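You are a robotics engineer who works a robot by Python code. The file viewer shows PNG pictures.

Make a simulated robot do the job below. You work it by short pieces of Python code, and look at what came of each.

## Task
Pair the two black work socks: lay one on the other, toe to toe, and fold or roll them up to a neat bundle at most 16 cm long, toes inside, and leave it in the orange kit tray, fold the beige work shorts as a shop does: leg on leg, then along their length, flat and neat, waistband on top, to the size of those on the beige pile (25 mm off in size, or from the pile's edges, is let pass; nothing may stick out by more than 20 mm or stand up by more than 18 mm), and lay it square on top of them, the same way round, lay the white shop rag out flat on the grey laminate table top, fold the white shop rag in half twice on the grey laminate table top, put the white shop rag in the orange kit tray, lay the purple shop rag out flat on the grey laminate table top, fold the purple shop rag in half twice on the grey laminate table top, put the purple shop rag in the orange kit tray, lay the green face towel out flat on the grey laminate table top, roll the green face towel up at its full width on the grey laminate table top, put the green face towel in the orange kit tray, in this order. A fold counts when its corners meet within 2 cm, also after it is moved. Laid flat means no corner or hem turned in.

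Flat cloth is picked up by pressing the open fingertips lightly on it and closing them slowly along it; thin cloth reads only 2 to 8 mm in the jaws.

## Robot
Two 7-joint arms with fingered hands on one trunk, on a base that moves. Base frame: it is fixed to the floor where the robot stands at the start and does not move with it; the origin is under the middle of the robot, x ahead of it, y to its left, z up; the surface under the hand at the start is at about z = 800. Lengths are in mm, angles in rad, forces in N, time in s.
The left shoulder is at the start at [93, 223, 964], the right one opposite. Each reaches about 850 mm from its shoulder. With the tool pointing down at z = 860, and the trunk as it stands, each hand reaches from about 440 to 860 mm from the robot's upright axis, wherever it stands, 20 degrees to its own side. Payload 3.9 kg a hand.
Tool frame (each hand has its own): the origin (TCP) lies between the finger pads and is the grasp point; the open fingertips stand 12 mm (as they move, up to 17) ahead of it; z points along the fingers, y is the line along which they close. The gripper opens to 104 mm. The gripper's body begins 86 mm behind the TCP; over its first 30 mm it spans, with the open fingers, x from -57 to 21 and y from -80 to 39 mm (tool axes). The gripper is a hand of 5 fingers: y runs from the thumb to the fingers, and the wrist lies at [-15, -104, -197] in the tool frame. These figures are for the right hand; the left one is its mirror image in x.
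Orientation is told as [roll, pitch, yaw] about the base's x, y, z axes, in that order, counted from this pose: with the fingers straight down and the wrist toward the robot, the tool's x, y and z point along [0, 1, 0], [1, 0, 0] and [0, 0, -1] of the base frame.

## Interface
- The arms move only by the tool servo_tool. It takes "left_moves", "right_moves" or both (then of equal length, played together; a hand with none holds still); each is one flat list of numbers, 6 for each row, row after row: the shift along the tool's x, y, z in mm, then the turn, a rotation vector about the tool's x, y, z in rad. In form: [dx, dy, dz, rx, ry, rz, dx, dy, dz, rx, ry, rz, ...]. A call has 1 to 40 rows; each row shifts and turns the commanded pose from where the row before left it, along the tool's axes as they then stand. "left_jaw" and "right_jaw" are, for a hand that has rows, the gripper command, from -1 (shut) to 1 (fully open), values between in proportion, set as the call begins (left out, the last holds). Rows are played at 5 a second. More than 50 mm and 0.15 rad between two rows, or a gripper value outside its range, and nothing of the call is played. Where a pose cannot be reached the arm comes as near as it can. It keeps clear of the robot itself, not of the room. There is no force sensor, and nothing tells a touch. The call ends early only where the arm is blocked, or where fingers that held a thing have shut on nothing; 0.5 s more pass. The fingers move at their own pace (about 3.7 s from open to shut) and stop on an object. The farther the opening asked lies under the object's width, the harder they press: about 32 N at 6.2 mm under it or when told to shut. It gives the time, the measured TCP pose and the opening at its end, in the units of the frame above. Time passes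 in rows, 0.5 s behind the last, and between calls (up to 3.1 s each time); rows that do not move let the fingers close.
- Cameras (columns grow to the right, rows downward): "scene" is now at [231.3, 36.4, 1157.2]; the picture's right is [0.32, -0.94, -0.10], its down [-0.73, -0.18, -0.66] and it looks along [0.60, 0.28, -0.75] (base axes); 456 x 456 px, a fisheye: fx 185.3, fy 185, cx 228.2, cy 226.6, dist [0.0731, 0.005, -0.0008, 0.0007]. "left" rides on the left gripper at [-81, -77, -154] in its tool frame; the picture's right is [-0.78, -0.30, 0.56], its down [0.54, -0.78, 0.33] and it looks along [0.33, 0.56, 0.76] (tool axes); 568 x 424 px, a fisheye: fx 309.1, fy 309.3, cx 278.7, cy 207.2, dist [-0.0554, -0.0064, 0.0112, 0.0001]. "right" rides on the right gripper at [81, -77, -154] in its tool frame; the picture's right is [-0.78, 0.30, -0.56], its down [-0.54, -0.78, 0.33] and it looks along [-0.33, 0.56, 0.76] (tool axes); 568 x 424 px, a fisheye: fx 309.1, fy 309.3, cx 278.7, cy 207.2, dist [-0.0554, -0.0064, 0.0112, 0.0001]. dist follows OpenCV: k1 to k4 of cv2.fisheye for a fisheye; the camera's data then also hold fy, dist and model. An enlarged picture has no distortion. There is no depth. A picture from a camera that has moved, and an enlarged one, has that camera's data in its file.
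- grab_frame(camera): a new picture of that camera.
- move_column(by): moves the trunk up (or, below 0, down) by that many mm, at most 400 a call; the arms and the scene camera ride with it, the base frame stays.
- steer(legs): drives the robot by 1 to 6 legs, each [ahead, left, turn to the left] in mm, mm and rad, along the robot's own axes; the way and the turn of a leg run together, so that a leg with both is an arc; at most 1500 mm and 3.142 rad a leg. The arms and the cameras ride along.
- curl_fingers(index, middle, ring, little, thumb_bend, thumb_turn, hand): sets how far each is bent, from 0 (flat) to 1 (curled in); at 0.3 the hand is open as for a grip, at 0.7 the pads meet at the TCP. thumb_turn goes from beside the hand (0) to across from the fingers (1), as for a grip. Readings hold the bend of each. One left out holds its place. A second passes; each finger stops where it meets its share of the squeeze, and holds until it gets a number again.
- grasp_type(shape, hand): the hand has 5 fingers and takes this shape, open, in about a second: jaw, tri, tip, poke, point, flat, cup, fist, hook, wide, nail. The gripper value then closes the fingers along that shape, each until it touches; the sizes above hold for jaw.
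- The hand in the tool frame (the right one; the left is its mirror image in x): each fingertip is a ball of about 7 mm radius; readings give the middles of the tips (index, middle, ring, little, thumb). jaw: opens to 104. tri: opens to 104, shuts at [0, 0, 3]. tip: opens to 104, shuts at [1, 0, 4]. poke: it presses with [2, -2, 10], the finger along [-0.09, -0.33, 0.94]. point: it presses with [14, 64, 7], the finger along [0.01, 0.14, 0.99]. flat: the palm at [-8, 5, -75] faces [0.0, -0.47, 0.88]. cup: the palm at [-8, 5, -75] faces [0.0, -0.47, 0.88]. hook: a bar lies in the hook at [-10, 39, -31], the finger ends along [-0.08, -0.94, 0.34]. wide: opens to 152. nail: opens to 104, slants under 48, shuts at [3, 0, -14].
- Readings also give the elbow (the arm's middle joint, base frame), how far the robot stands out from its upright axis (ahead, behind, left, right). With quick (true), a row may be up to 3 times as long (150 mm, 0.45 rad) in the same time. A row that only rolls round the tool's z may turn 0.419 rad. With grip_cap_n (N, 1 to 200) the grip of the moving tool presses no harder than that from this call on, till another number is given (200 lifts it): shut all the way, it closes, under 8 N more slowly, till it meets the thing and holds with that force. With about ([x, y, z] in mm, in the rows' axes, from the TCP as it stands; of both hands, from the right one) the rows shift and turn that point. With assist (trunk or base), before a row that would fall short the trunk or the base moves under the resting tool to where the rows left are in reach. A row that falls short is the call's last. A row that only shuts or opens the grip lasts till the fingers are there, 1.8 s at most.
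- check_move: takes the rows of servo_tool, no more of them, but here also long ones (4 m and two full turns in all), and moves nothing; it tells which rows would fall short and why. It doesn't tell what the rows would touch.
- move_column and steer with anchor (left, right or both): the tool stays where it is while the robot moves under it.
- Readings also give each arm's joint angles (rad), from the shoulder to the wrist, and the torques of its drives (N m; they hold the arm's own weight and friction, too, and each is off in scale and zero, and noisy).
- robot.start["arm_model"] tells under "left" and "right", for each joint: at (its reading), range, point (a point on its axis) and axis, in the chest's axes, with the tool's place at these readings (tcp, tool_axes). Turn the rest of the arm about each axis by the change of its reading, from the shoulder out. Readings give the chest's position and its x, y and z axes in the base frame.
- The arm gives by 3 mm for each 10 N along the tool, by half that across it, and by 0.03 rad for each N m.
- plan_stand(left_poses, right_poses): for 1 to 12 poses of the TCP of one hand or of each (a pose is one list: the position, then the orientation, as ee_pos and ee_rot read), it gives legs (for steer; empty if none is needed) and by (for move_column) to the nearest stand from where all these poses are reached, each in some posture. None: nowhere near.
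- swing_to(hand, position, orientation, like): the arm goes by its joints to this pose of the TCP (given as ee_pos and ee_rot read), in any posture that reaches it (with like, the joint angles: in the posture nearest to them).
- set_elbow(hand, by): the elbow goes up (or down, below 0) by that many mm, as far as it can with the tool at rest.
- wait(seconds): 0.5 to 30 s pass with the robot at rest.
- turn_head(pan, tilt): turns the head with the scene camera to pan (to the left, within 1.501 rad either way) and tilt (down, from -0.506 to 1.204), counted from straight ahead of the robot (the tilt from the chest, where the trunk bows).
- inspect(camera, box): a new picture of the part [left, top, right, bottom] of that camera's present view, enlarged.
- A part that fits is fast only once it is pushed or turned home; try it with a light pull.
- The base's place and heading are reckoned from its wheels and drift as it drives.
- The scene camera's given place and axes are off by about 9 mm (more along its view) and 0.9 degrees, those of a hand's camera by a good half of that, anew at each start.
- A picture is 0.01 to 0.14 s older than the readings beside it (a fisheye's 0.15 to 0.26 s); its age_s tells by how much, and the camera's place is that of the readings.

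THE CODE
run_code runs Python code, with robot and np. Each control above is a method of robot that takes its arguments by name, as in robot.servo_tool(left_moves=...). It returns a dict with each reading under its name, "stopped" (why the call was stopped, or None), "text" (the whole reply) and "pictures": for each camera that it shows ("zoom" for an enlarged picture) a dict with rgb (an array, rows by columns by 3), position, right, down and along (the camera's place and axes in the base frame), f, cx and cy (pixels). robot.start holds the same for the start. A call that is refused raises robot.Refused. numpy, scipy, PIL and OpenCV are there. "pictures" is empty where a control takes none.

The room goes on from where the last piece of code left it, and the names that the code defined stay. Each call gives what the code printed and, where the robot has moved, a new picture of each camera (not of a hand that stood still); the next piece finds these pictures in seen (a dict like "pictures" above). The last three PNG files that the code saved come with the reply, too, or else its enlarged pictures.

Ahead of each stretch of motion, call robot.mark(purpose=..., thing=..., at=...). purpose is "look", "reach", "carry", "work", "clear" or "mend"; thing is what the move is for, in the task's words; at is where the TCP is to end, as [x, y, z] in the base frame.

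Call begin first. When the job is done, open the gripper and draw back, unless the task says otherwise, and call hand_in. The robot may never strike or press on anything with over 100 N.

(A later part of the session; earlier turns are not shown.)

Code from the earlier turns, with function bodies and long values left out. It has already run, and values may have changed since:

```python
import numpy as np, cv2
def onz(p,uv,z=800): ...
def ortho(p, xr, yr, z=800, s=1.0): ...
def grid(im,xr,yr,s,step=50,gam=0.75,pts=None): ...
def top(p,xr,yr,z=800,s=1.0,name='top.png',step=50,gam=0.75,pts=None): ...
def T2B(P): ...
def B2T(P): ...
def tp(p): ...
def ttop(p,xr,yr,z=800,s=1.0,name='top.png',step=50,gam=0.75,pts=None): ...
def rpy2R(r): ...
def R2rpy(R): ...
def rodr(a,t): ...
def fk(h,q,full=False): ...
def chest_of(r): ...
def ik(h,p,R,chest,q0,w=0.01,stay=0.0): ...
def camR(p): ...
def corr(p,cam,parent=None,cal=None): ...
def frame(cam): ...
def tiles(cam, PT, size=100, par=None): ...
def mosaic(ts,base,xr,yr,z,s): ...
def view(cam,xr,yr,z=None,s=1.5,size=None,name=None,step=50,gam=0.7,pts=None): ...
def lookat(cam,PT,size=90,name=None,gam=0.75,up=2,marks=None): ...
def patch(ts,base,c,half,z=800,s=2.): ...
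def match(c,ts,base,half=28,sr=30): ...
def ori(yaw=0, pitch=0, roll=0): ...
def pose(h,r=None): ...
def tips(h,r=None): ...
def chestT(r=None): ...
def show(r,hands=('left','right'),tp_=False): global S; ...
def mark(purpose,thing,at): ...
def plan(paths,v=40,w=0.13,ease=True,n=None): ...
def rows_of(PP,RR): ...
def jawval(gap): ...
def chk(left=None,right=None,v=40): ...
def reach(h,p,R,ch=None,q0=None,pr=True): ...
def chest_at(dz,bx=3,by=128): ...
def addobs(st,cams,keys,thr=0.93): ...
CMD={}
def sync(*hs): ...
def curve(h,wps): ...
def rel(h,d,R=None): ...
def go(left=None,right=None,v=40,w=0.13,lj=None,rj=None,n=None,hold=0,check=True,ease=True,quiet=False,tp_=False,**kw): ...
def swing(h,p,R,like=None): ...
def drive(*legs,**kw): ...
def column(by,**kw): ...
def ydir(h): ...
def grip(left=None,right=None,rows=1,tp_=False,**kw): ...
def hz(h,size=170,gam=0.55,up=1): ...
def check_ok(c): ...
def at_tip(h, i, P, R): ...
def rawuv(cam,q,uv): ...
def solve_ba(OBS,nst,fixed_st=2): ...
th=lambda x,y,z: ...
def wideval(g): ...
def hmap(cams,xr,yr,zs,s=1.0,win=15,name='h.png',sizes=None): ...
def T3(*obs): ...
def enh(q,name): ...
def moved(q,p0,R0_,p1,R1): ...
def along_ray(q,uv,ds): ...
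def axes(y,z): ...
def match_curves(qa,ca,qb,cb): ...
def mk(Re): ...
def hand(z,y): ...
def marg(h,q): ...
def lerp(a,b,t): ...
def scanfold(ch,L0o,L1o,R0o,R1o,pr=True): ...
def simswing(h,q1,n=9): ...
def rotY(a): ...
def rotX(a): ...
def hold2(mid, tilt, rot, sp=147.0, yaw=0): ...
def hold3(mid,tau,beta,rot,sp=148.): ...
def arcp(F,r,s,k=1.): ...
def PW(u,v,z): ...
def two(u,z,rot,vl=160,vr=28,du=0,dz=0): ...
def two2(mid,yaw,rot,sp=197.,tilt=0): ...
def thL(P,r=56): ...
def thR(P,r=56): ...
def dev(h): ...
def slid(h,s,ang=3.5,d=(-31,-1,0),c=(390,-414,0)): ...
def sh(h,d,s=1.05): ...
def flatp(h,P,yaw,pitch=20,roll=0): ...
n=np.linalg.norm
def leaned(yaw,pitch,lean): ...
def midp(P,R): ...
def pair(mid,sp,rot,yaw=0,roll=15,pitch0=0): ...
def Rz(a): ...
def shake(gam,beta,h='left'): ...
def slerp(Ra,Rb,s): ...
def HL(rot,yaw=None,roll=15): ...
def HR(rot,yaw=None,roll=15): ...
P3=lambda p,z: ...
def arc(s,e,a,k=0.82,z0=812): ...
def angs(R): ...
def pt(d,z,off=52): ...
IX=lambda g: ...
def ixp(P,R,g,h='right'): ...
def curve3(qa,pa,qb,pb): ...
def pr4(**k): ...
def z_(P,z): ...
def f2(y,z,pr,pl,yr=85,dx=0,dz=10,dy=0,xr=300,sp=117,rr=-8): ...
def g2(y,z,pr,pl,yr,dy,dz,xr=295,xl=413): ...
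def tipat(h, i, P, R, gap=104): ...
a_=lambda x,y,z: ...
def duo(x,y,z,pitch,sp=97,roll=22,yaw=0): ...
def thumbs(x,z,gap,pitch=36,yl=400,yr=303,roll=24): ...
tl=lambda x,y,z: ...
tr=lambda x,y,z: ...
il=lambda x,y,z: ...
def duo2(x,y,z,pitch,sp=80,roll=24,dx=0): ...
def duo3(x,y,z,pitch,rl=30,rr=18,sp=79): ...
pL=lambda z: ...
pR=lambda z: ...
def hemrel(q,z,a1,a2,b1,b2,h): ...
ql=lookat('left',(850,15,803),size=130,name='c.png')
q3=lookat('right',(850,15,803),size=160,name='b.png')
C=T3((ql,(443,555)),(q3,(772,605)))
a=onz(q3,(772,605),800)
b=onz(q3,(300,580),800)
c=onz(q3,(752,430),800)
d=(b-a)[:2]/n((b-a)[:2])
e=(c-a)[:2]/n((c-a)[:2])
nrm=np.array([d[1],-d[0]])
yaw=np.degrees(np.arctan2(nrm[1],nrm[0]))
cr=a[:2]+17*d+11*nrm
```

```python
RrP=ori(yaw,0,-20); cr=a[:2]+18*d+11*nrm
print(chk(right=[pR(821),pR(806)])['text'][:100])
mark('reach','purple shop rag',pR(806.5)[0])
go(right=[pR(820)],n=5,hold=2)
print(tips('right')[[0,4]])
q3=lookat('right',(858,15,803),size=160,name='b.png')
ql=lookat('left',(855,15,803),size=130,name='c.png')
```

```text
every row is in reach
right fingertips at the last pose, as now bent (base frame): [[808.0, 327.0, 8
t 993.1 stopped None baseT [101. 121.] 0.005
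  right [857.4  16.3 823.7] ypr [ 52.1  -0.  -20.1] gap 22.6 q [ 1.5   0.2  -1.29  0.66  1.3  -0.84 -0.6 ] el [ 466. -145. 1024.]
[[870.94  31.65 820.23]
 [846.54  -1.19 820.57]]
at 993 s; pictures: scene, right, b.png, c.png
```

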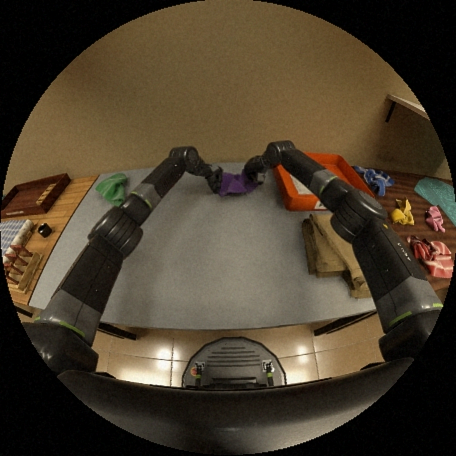

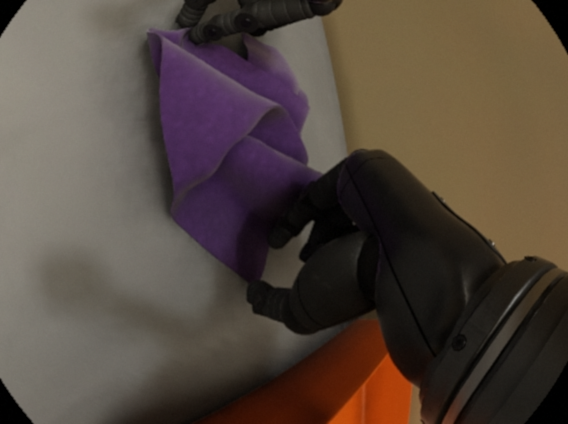

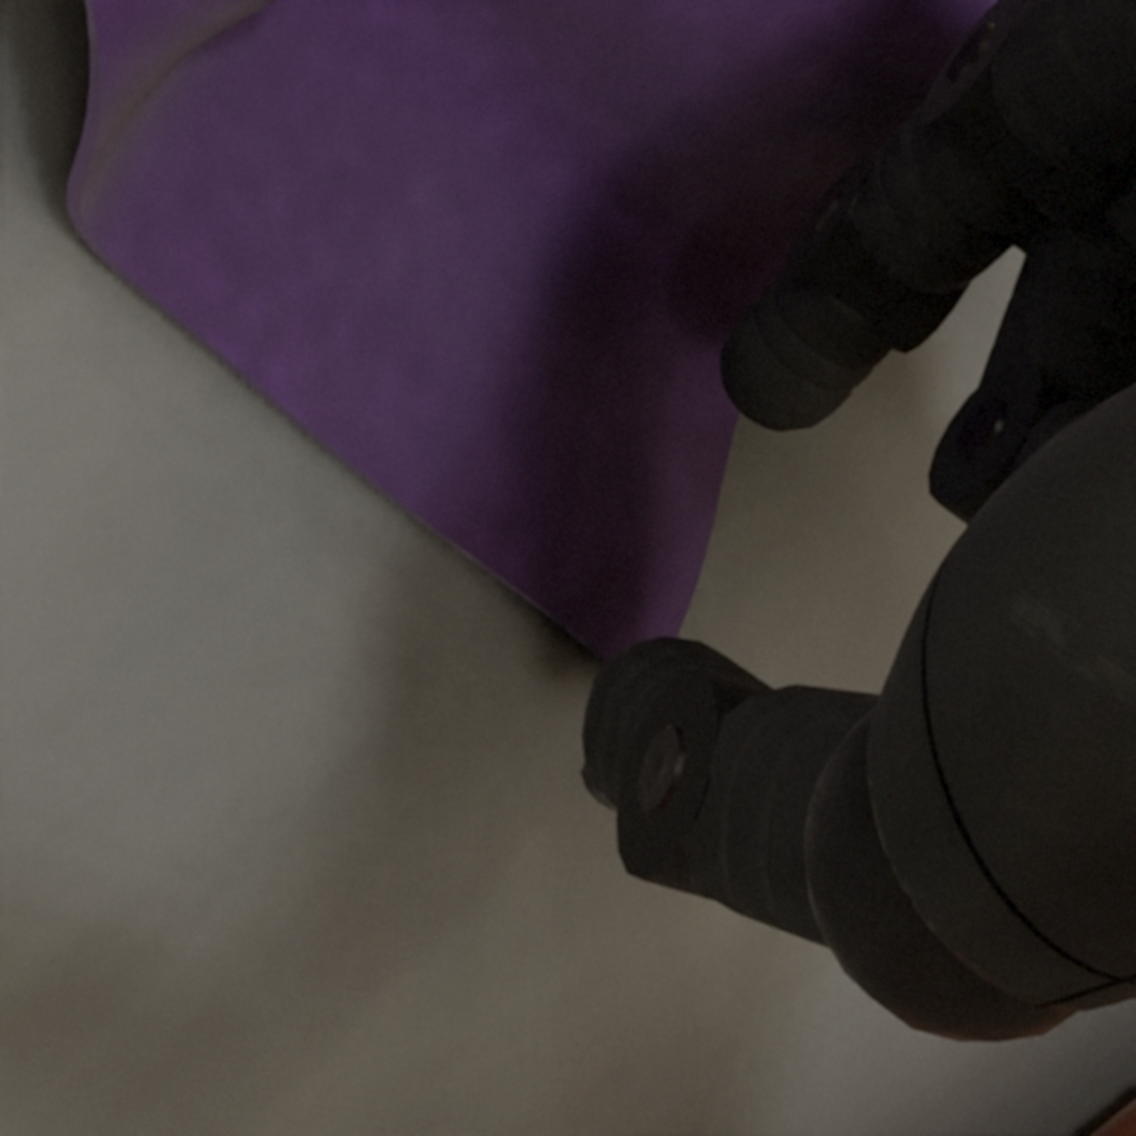

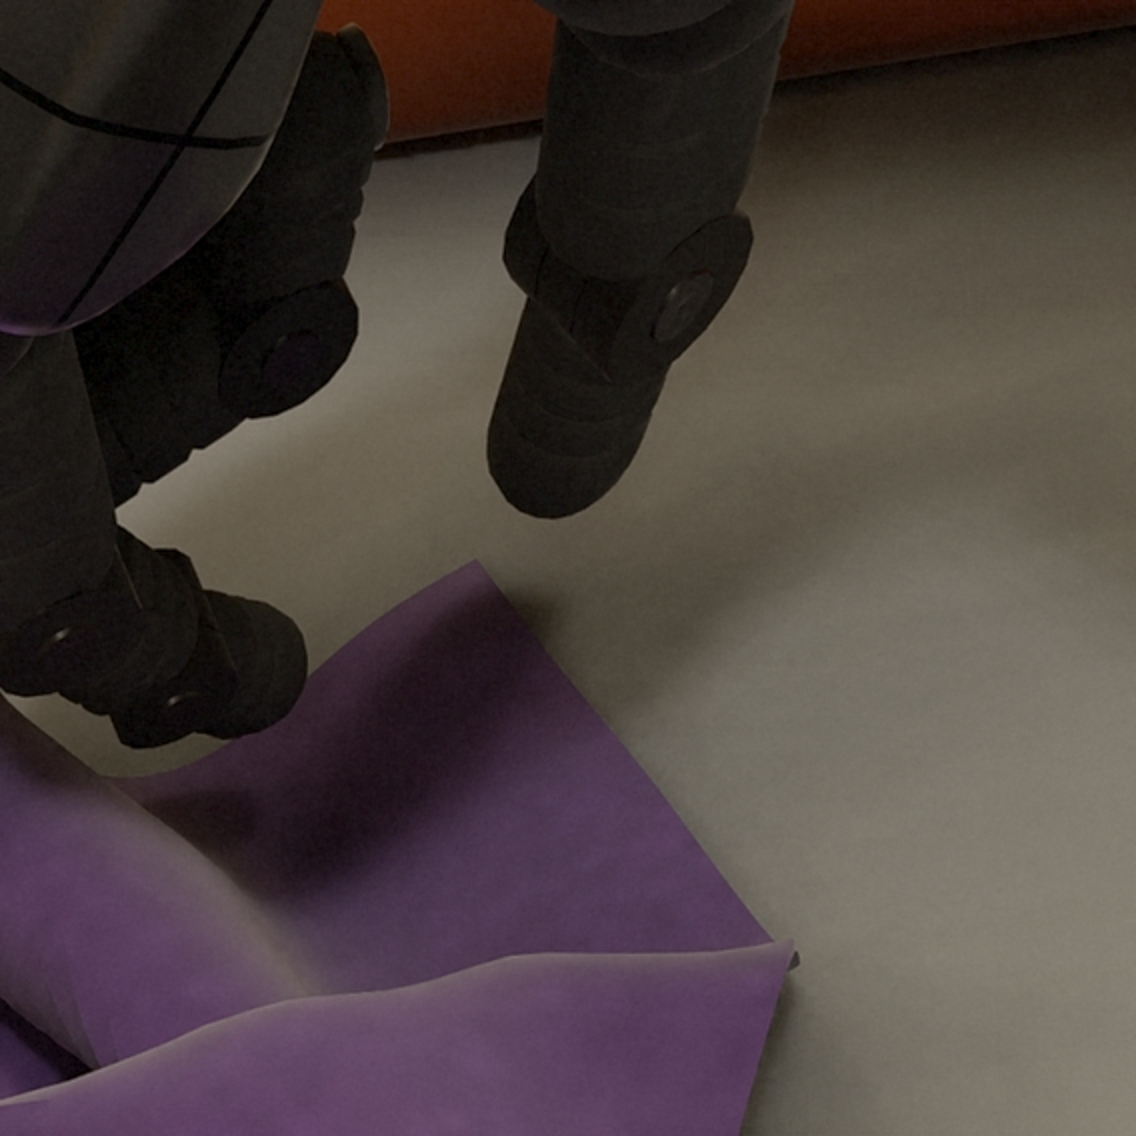

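```python
go(right=[pR(811),pR(806.3)],n=3,hold=2,quiet=True); print(tips('right')[[0,4]])
grip(right=-1,rows=8,grip_cap_n=8)
print(tips('left')[[0,4]],tips('right')[[0,4]])
q3=lookat('right',(858,15,803),size=160,name='b.png')
ql=lookat('left',(855,15,803),size=130,name='c.png')
```

```text
right stands off its aim by [0.7 0.1 3.4]
[[870.39  30.55 808.34]
 [846.92  -0.99 809.79]]
t 997.4 stopped None baseT [101. 121.] 0.005
  right [857.8  17.4 813. ] ypr [ 52.1   0.3 -20.1] gap 0.0 q [ 1.48  0.18 -1.28  0.63  1.3  -0.82 -0.62] el [ 466. -141. 1019.]
[[816.34 170.4  808.03]
 [807.54 181.6  808.4 ]] [[860.12  20.   809.16]
 [859.26  10.39 811.14]]
at 997 s; pictures: scene, right, b.png, c.png
```

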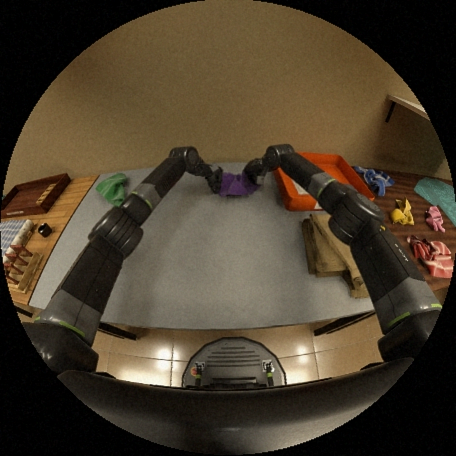

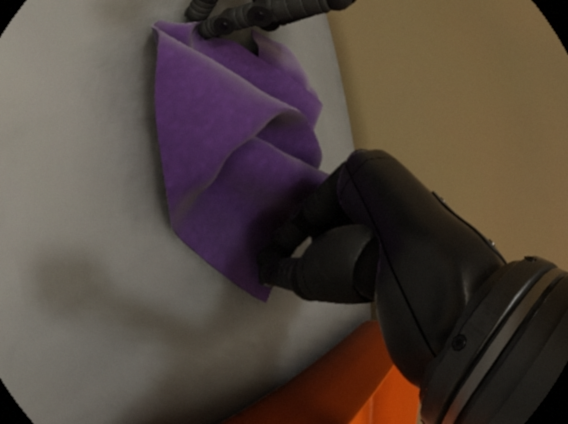

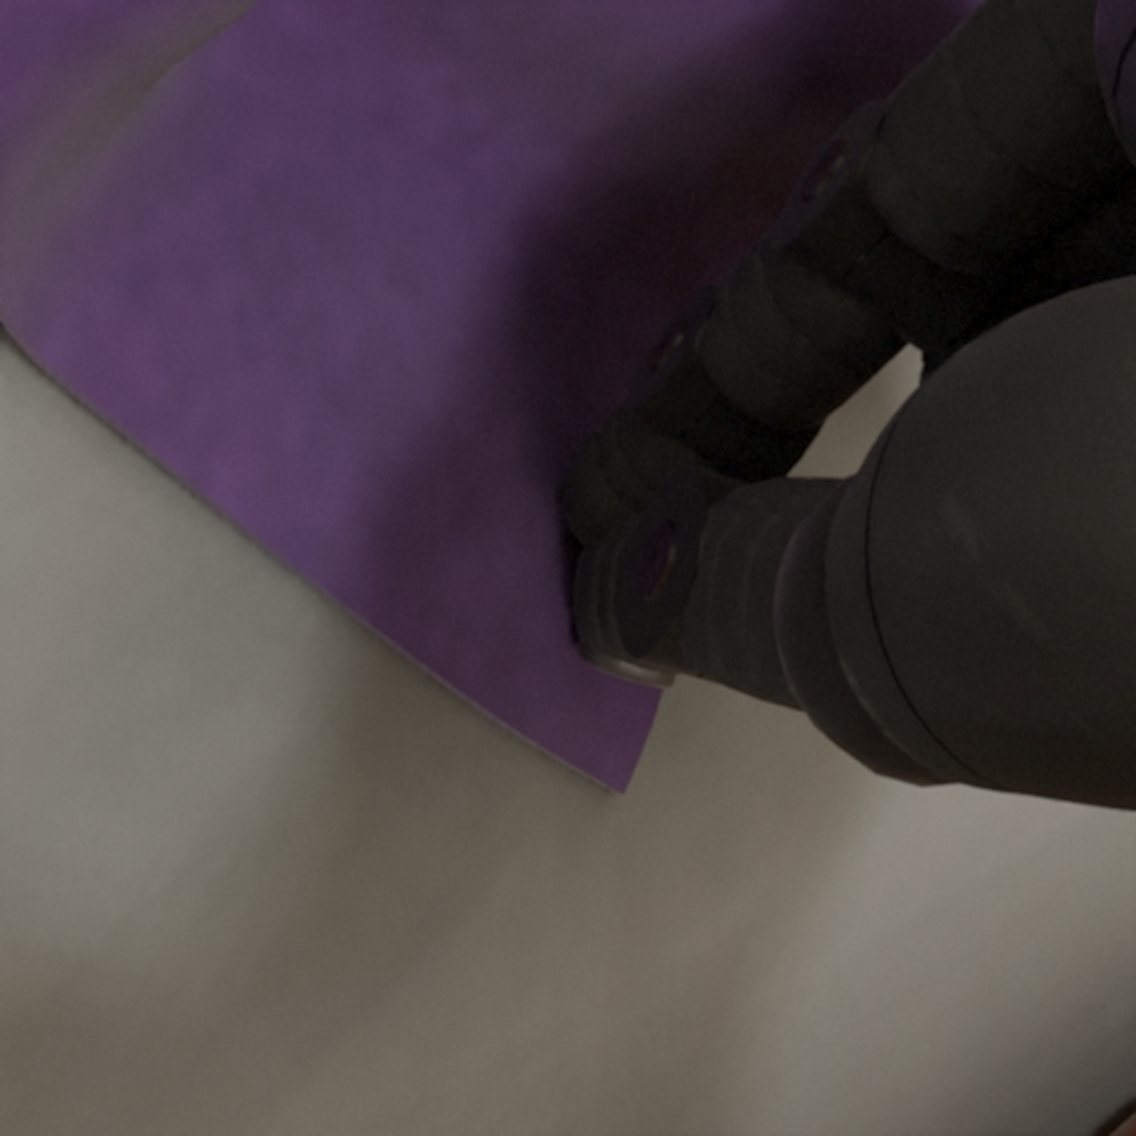

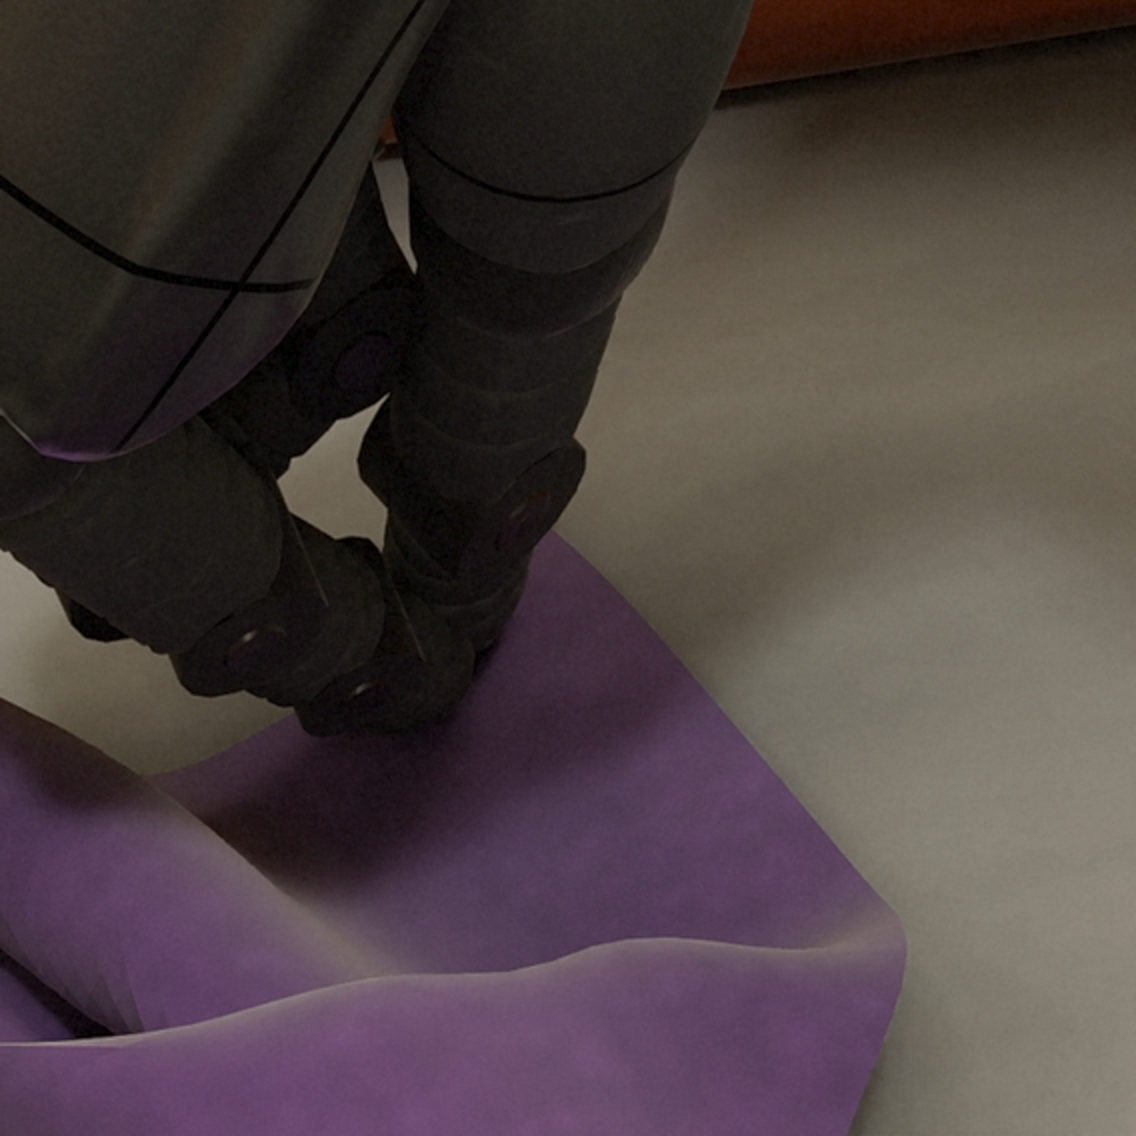

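```python
a=onz(q3,(625,793),800); b=onz(q3,(300,575),800); c=onz(q3,(662,690),800)
d=(b-a)[:2]/n((b-a)[:2]); e=(c-a)[:2]/n((c-a)[:2]); nrm=np.array([d[1],-d[0]]); yaw=np.degrees(np.arctan2(nrm[1],nrm[0]))
print(a,d,e,yaw)
mark('mend','purple shop rag',(a[0],a[1]+15,810))
go(right=[pR(817)],n=2,quiet=True)
cr=a[:2]+17*d+11*nrm; RrP=ori(yaw,1.7,-14)
print(chk(right=[pR(817),pR(805)])['text'][:100])
go(right=[pR(817)],n=3,hold=4,rj=jawval(24))
print(tips('right')[[0,4]])
q3=lookat('right',(852,5,803),size=160,name='b.png')
ql=lookat('left',(852,5,803),size=130,name='c.png')
```

```text
[863.04 -10.9  800.  ] [-0.82  0.58] [0.64 0.77] 54.85074499077243
every row is in reach
right fingertips at the last pose, as now bent (base frame): [[801.0, 304.0, 8
t 1000.1 stopped None baseT [101. 121.] 0.005
  right [854.8   8.3 820.2] ypr [ 54.6   1.6 -14.2] gap 19.2 q [ 1.49  0.17 -1.18  0.52  1.44 -0.9  -0.82] el [ 467. -137. 1024.]
[[866.31  22.47 817.61]
 [843.76  -8.34 816.2 ]]
at 1000 s; pictures: scene, right, b.png, c.png
```

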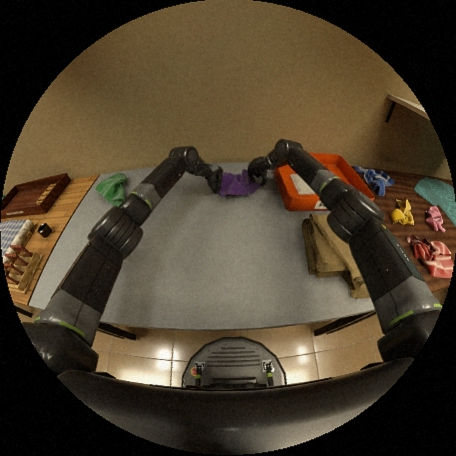

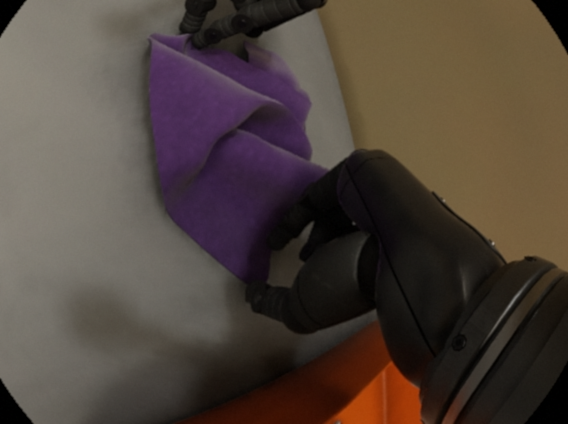

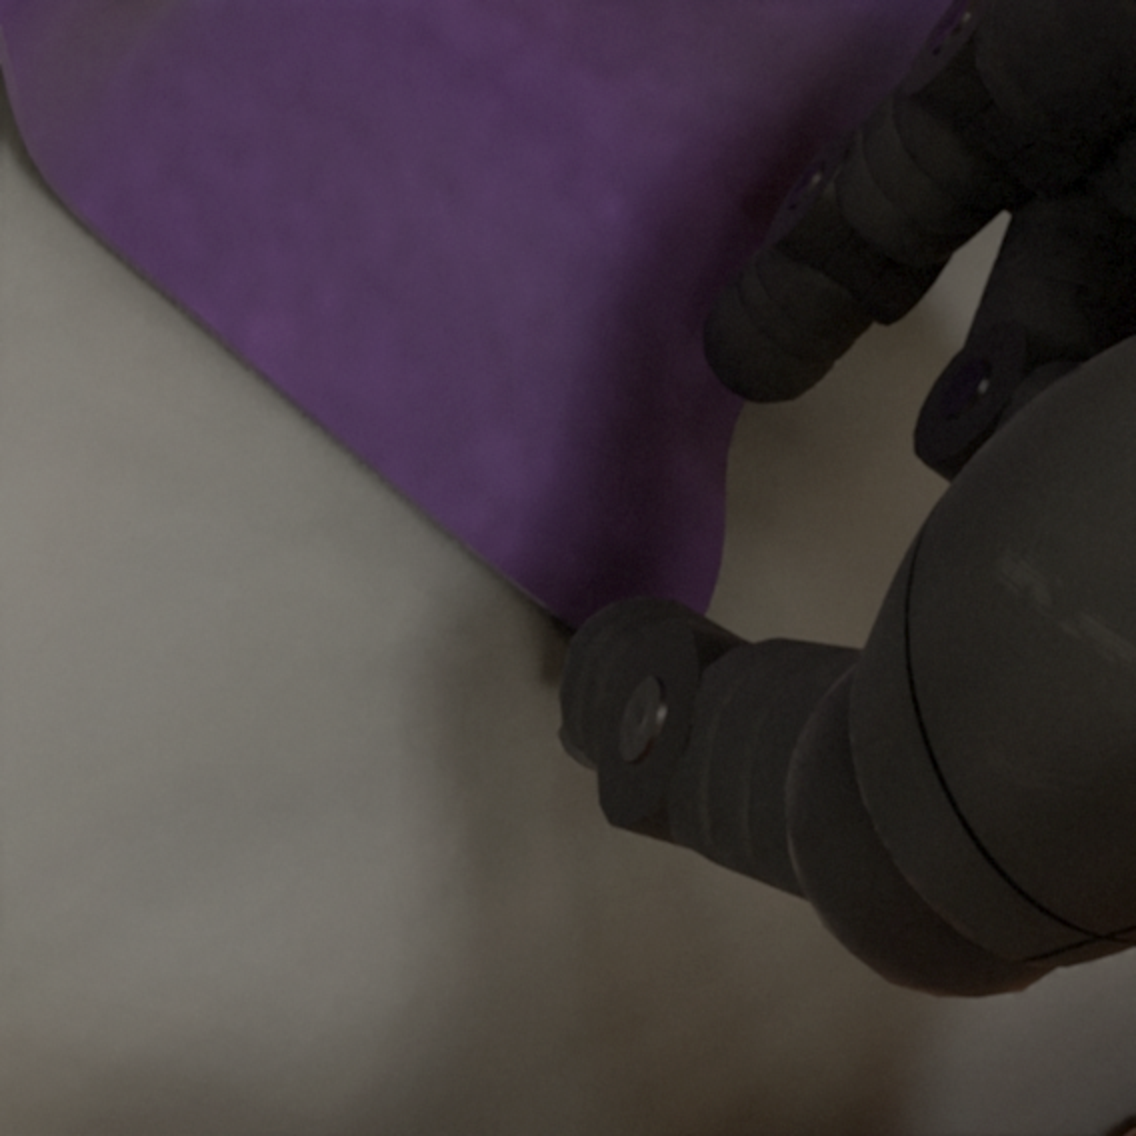

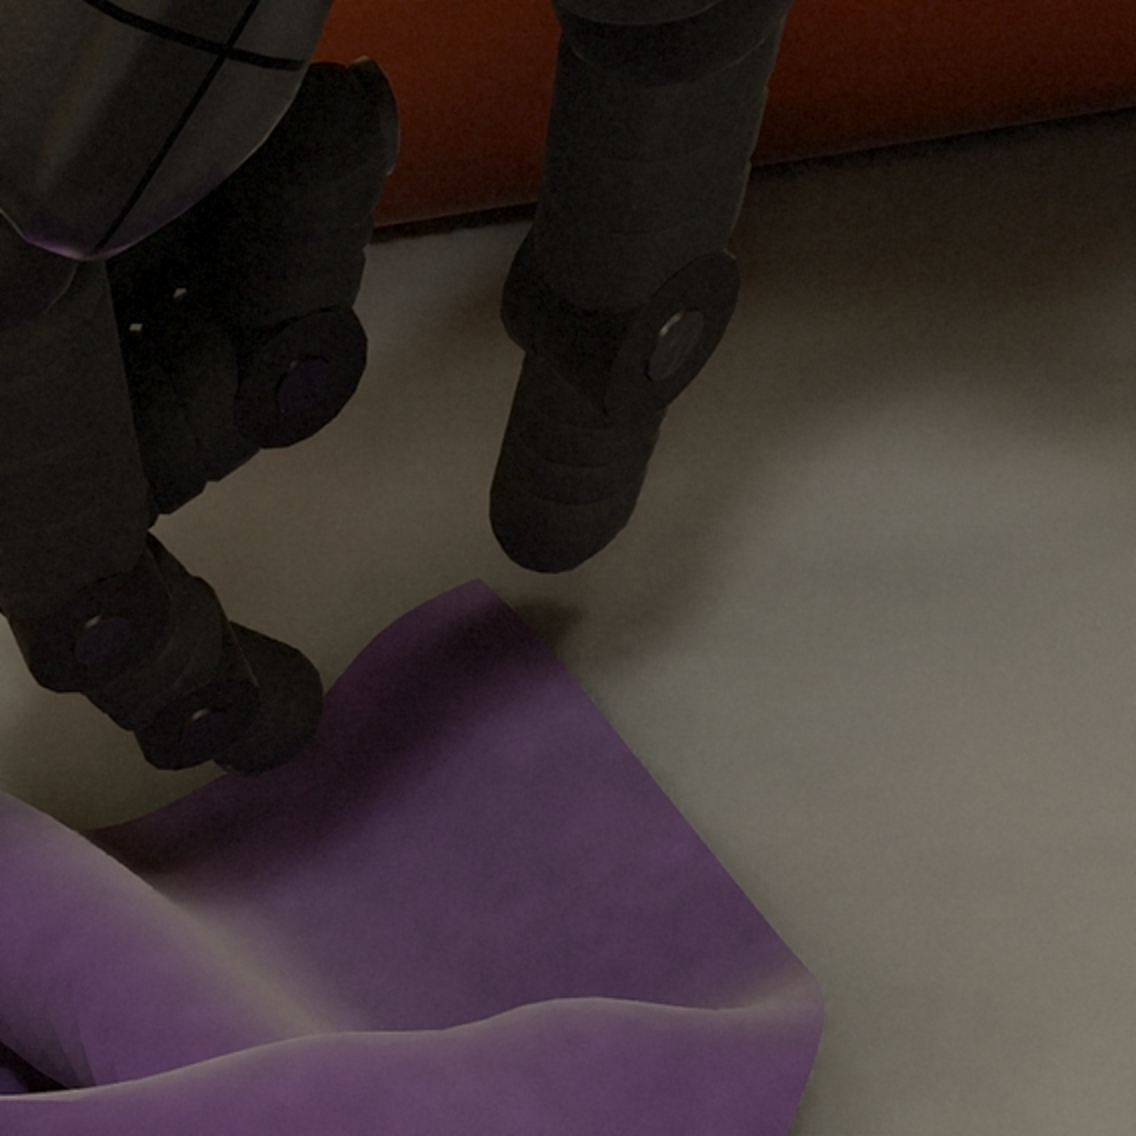

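```python
RrP=ori(yaw,1.9,-14)
mark('reach','purple shop rag',pR(805.5)[0])
go(right=[pR(811),pR(805.7)],n=3,hold=2,quiet=True); print(tips('right')[[0,4]])
grip(right=jawval(10),rows=3); print(tips('right')[[0,4]])
q3=lookat('right',(852,5,803),size=160,name='b.png')
ql=lookat('left',(852,5,803),size=130,name='c.png')
```

```text
right stands off its aim by [ 0.4 -0.4  3.8]
[[866.54  22.09 810.34]
 [844.29 -10.34 810.74]]
t 1003.0 stopped None baseT [101. 121.] 0.005
  right [855.2   7.9 813.3] ypr [ 54.8   1.7 -14.2] gap 9.6 q [ 1.48  0.15 -1.16  0.48  1.45 -0.89 -0.86] el [ 467. -132. 1021.]
[[862.24  16.78 809.06]
 [849.41  -4.45 809.9 ]]
at 1003 s; pictures: scene, right, b.png, c.png
```

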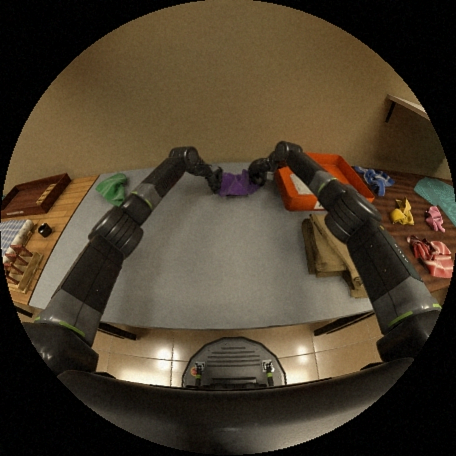

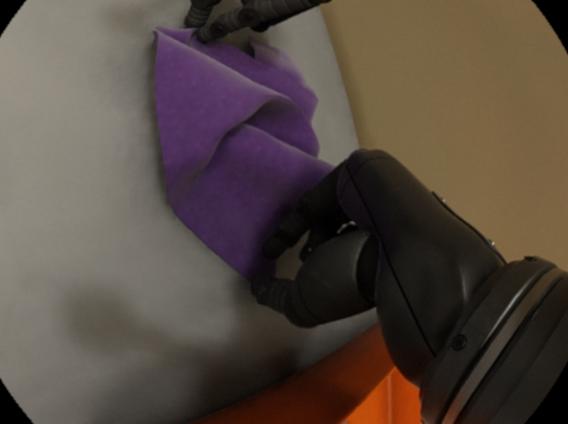

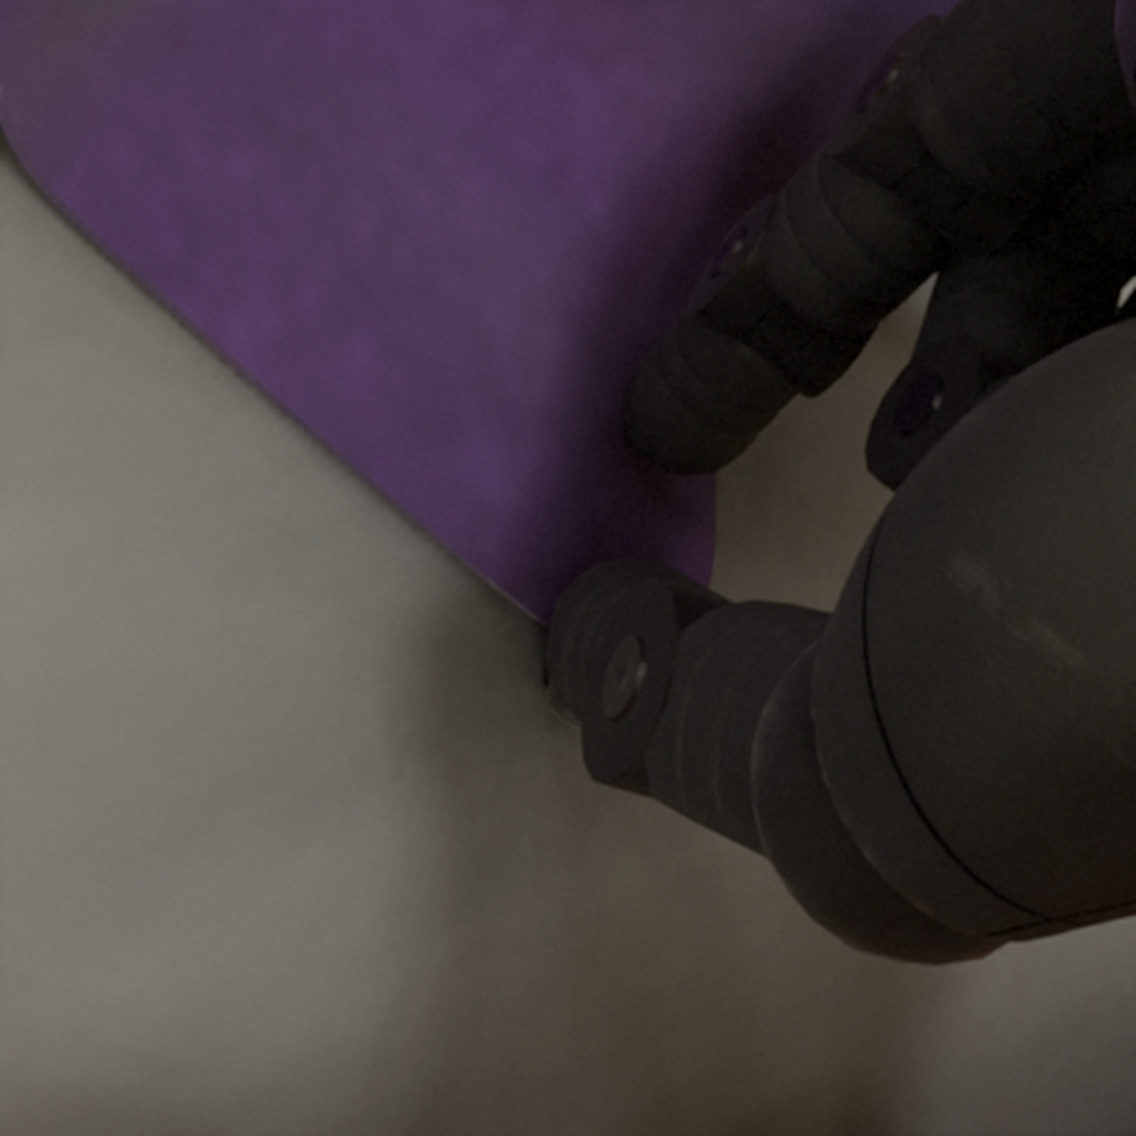

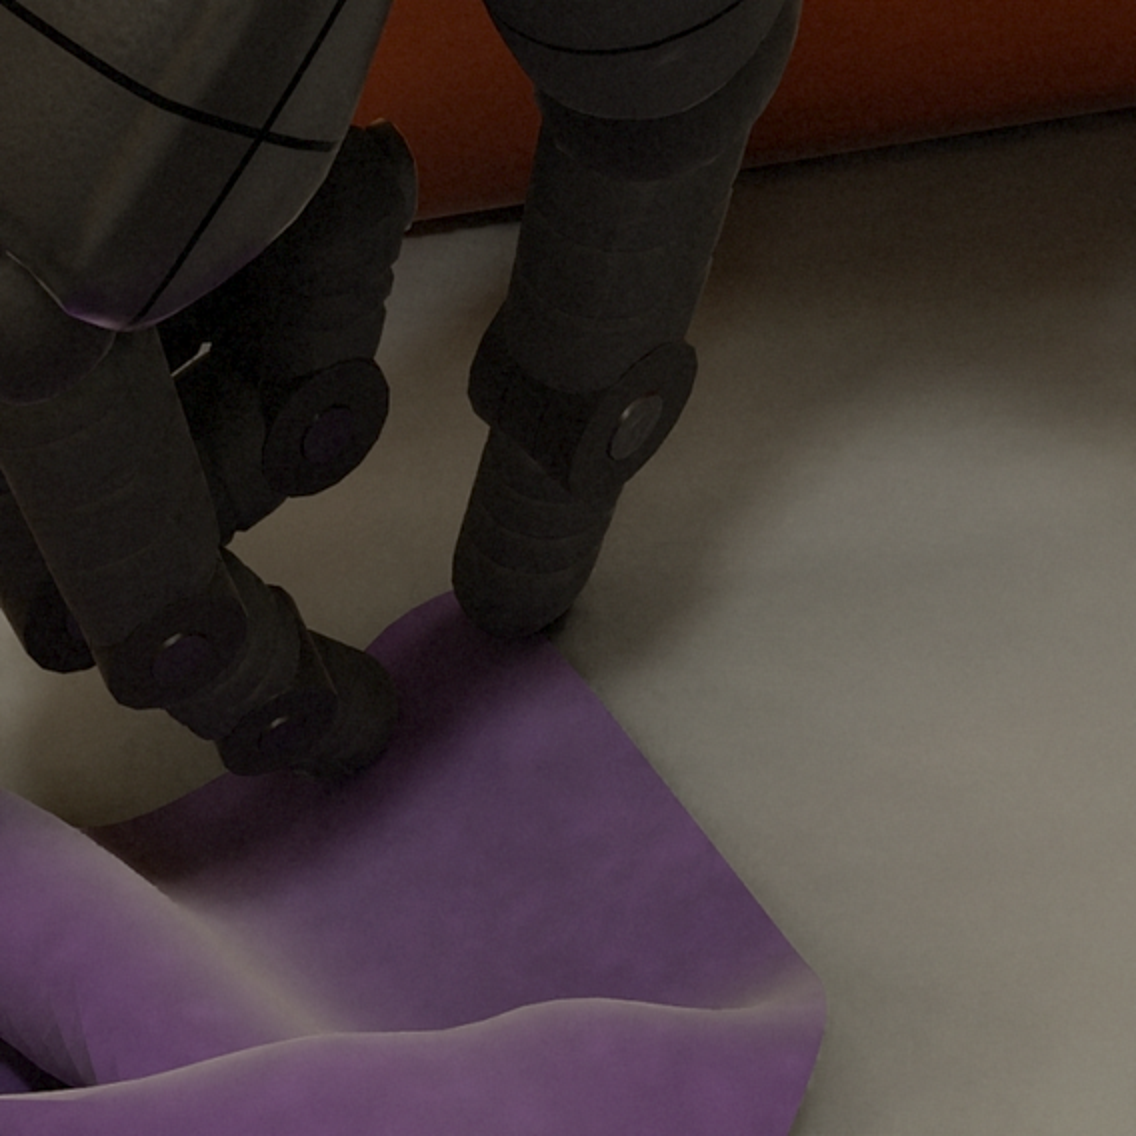

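```python
def ttool(h):
    p,R=pose(h); return ((tips(h)-p)@R)[[0,4]]
print(ttool('right'))
mark('mend','purple shop rag',pR(804.5)[0])
RrP=ori(yaw,-1.2,-14)
go(right=[pR(814)],n=2,quiet=True)
grip(right=jawval(26),rows=2); print(ttool('right'),tips('right')[[0,4]])
go(right=[pR(804.5)],n=3,hold=2,quiet=True); print(ttool('right'),tips('right')[[0,4]])
grip(right=jawval(12),rows=3); print(ttool('right'),tips('right')[[0,4]])
q3=lookat('right',(852,5,803),size=160,name='b.png')
ql=lookat('left',(852,5,803),size=130,name='c.png')
```

```text
[[  0.5  11.2   4.6]
 [ -1.6 -13.5   3.5]]
t 1004.7 stopped None baseT [101. 121.] 0.005
  right [855.7   8.  817.4] ypr [ 54.8  -1.1 -14. ] gap 25.9 q [ 1.52  0.1  -1.17  0.38  1.44 -0.93 -0.88] el [ 470. -114. 1033.]
[[  0.5  20.3   4.8]
 [  0.  -21.    2.8]] [[867.84  24.16 812.24]
 [844.08  -9.56 815.08]]
    right stands off its aim by [1.8 0.8 4.9]
[[ -0.1  18.9   3.4]
 [ -0.  -21.    2.8]] [[868.24  24.05 809.3 ]
 [845.03  -8.4  810.34]]
t 1007.4 stopped None baseT [101. 121.] 0.005
  right [856.6  10.3 812.3] ypr [ 54.9  -0.8 -14.2] gap 11.0 q [ 1.52  0.08 -1.16  0.34  1.45 -0.92 -0.92] el [ 471. -107. 1032.]
[[ 1.1  7.5  2.1]
 [-0.7 -8.3  1. ]] [[860.41  16.68 809.89]
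 [852.54   2.93 811.62]]
at 1008 s; pictures: scene, b.png, c.png
```

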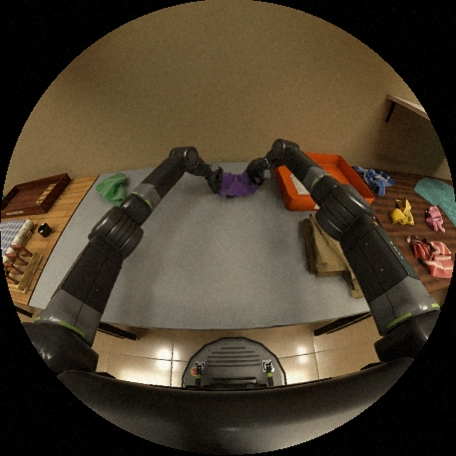

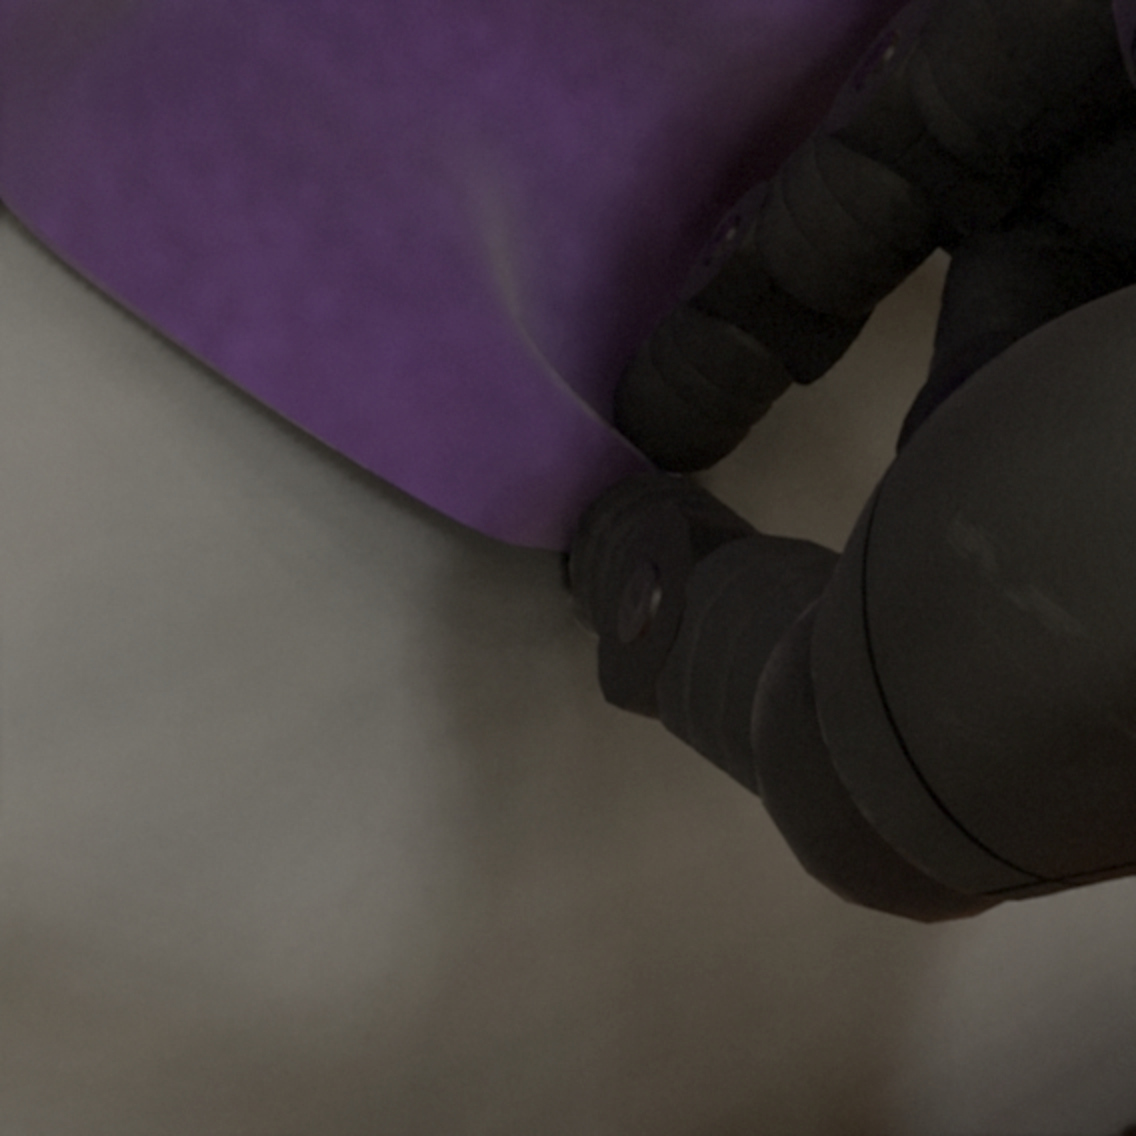

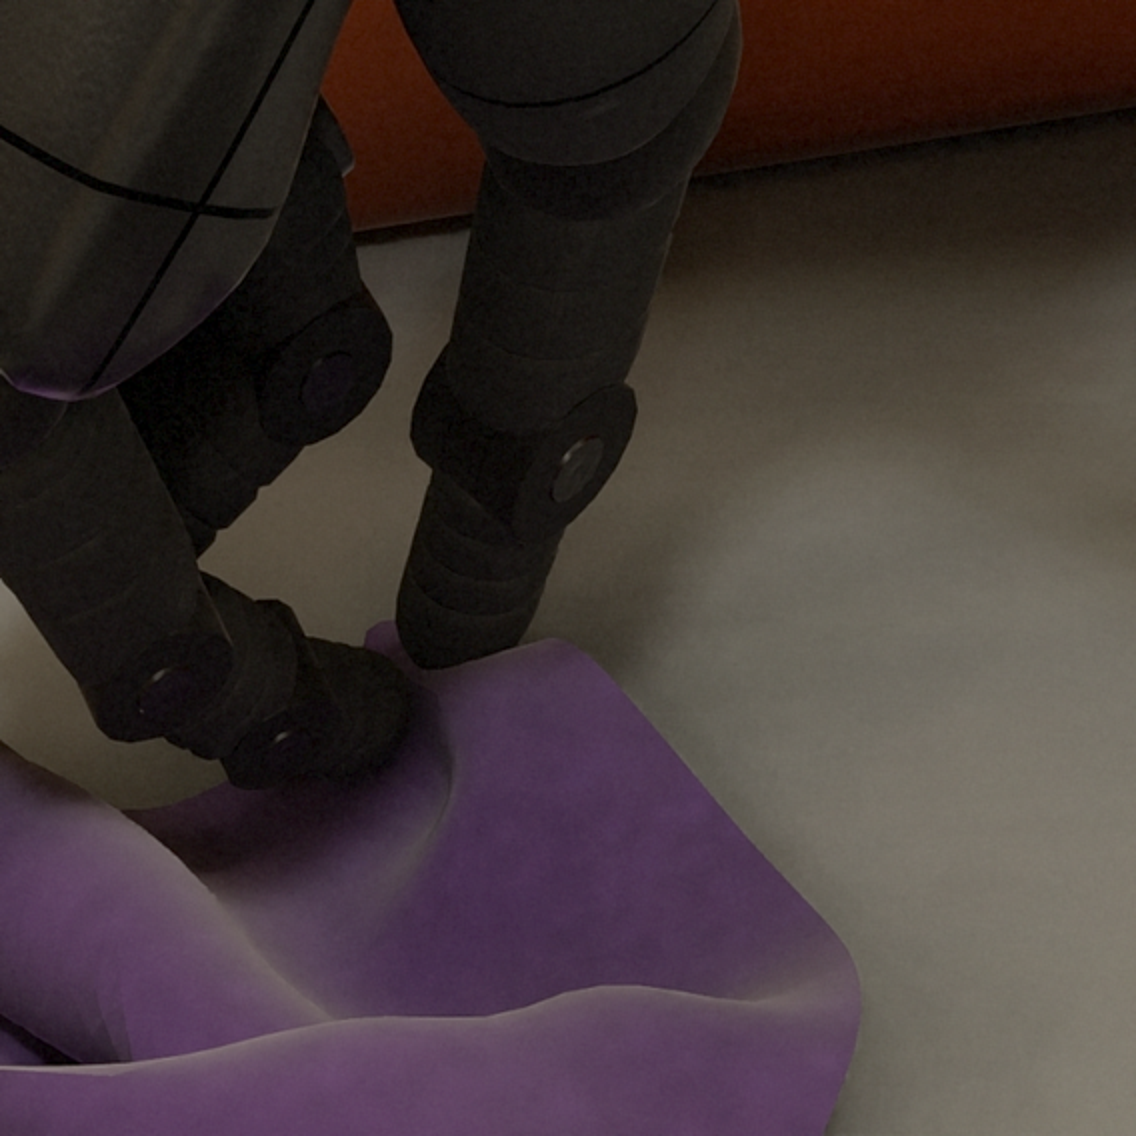

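```python
grip(right=-1,rows=4,grip_cap_n=8); print(ttool('right'))
mark('work','purple shop rag',(820,0,870))
pl,Rl=CMD['left']; pr,Rr=CMD['right']
go(left=[(pl+np.array([0,0,18]),Rl),(pl+np.array([-8,5,55]),Rl)],right=[(pr+np.array([-3,0,20]),Rr),(pr+np.array([-25,-2,57]),ori(45,3,-8))],n=5,hold=3)
print(ttool('left'),ttool('right'))
q3=lookat('right',tips('left')[0],size=130,name='b.png')
ql=lookat('left',tips('right')[0],size=130,name='c.png')
qs=lookat('scene',(850,90,850),size=80,name='a.png')
```

```text
t 1009.1 stopped None baseT [101. 121.] 0.005
  right [856.6  10.7 812.6] ypr [ 54.9  -0.7 -14.1] gap 6.4 q [ 1.52  0.08 -1.16  0.34  1.45 -0.92 -0.92] el [ 471. -107. 1032.]
[[ 0.9  5.9  2.2]
 [ 0.5 -7.6  2. ]]
t 1011.1 stopped stopped in row 8 (right hand): the held thing left the tool; the commanded pose is now the measured one baseT [101. 121.] 0.005
  left [806.7 181.  865.2] ypr [-34.8   1.5  -4.8] gap 0.0 q [ 1.45  0.22 -1.02  0.84  1.2  -1.1  -0.1 ] el [ 461.  399. 1013.]
  right [830.1   6.  864.6] ypr [45.2  3.1 -8. ] gap 0.0 q [ 1.54  0.33 -1.25  0.84  1.39 -0.96 -0.38] el [ 460. -189. 1037.]
time: 1011.1
left_ee_pos: [696.1, 446.0, 865.2]
left_ee_rot: [-0.084, -0.026, -0.258]
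left_finger_gap: 0.0
left_shape: tip
left_bend: [0.67, 1.0, 1.0, 1.0, 0.7, 1.0]
left_fingertips: [[-2.1, 4.7, 5.1], [9.5, -1.0, -59.4], [24.5, -3.5, -67.1], [36.9, -6.0, -70.7], [2.0, -8.9, 4.0]]
left_joint angles: ...  -0.349]
trunk travel left (down, up): [-202.0, 189.0]
robot x, y, heading: [53.6, 148.4, 0.354]
stands out: [780.0, 410.0, 360.0, 390.0]
chest position: [61.8, 151.6, 1085.8]
chest axes: [[0.9302, 0.3428, -0.1314], [-0.3458, 0.9383, 0.0003], [0.1234, 0.0452, 0.9913]]
head pan, tilt: [0.0, 0.75]
stopped in row 8 (right hand): the held thing left the tool; the commanded pose is now the measured one
Traceback (most recent call last):
  File "code365", line 4, in <module>
    go(left=[(pl+np.array([0,0,18]),Rl),(pl+np.array([-8,5,55]),Rl)],right=[(pr+np.array([-3,0,20]),Rr),(pr+np.array([-25,-2,57]),ori(45,3,-8))],n=5,hold=3)
    ~~^^^^^^^^^^^^^^^^^^^^^^^^^^^^^^^^^^^^^^^^^^^^^^^^^^^^^^^^^^^^^^^^^^^^^^^^^^^^^^^^^^^^^^^^^^^^^^^^^^^^^^^^^^^^^^^^^^^^^^^^^^^^^^^^^^^^^^^^^^^^^^^^^^^^^^
RuntimeError: stopped
at 1011 s; pictures: scene, right, left
```

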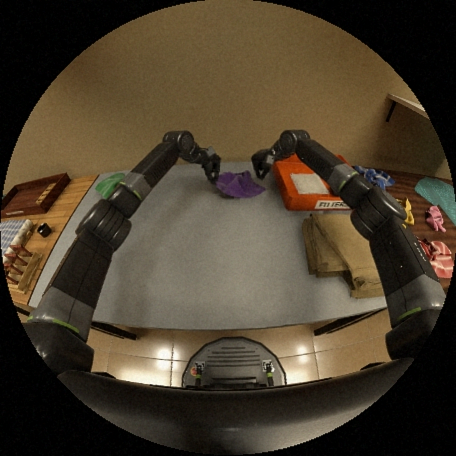

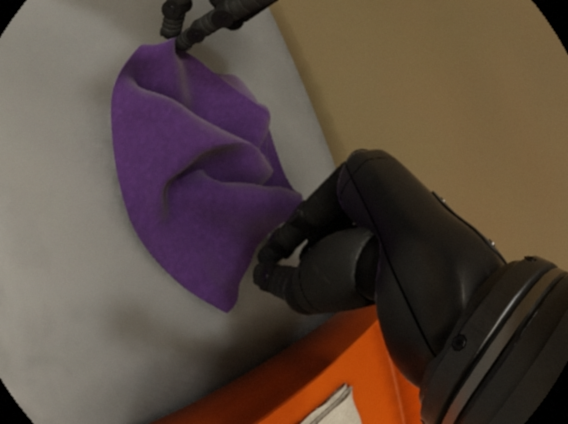

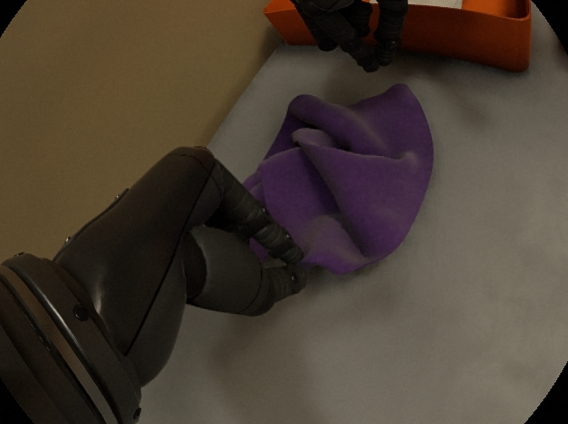

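```python
sync()
q3=lookat('right',(845,10,803),size=160,name='b.png')
ql=lookat('left',(845,10,803),size=110,name='c.png')
qs=lookat('scene',(850,90,830),size=65,name='a.png')
```

```text
at 1011 s; pictures: b.png, c.png, a.png
```

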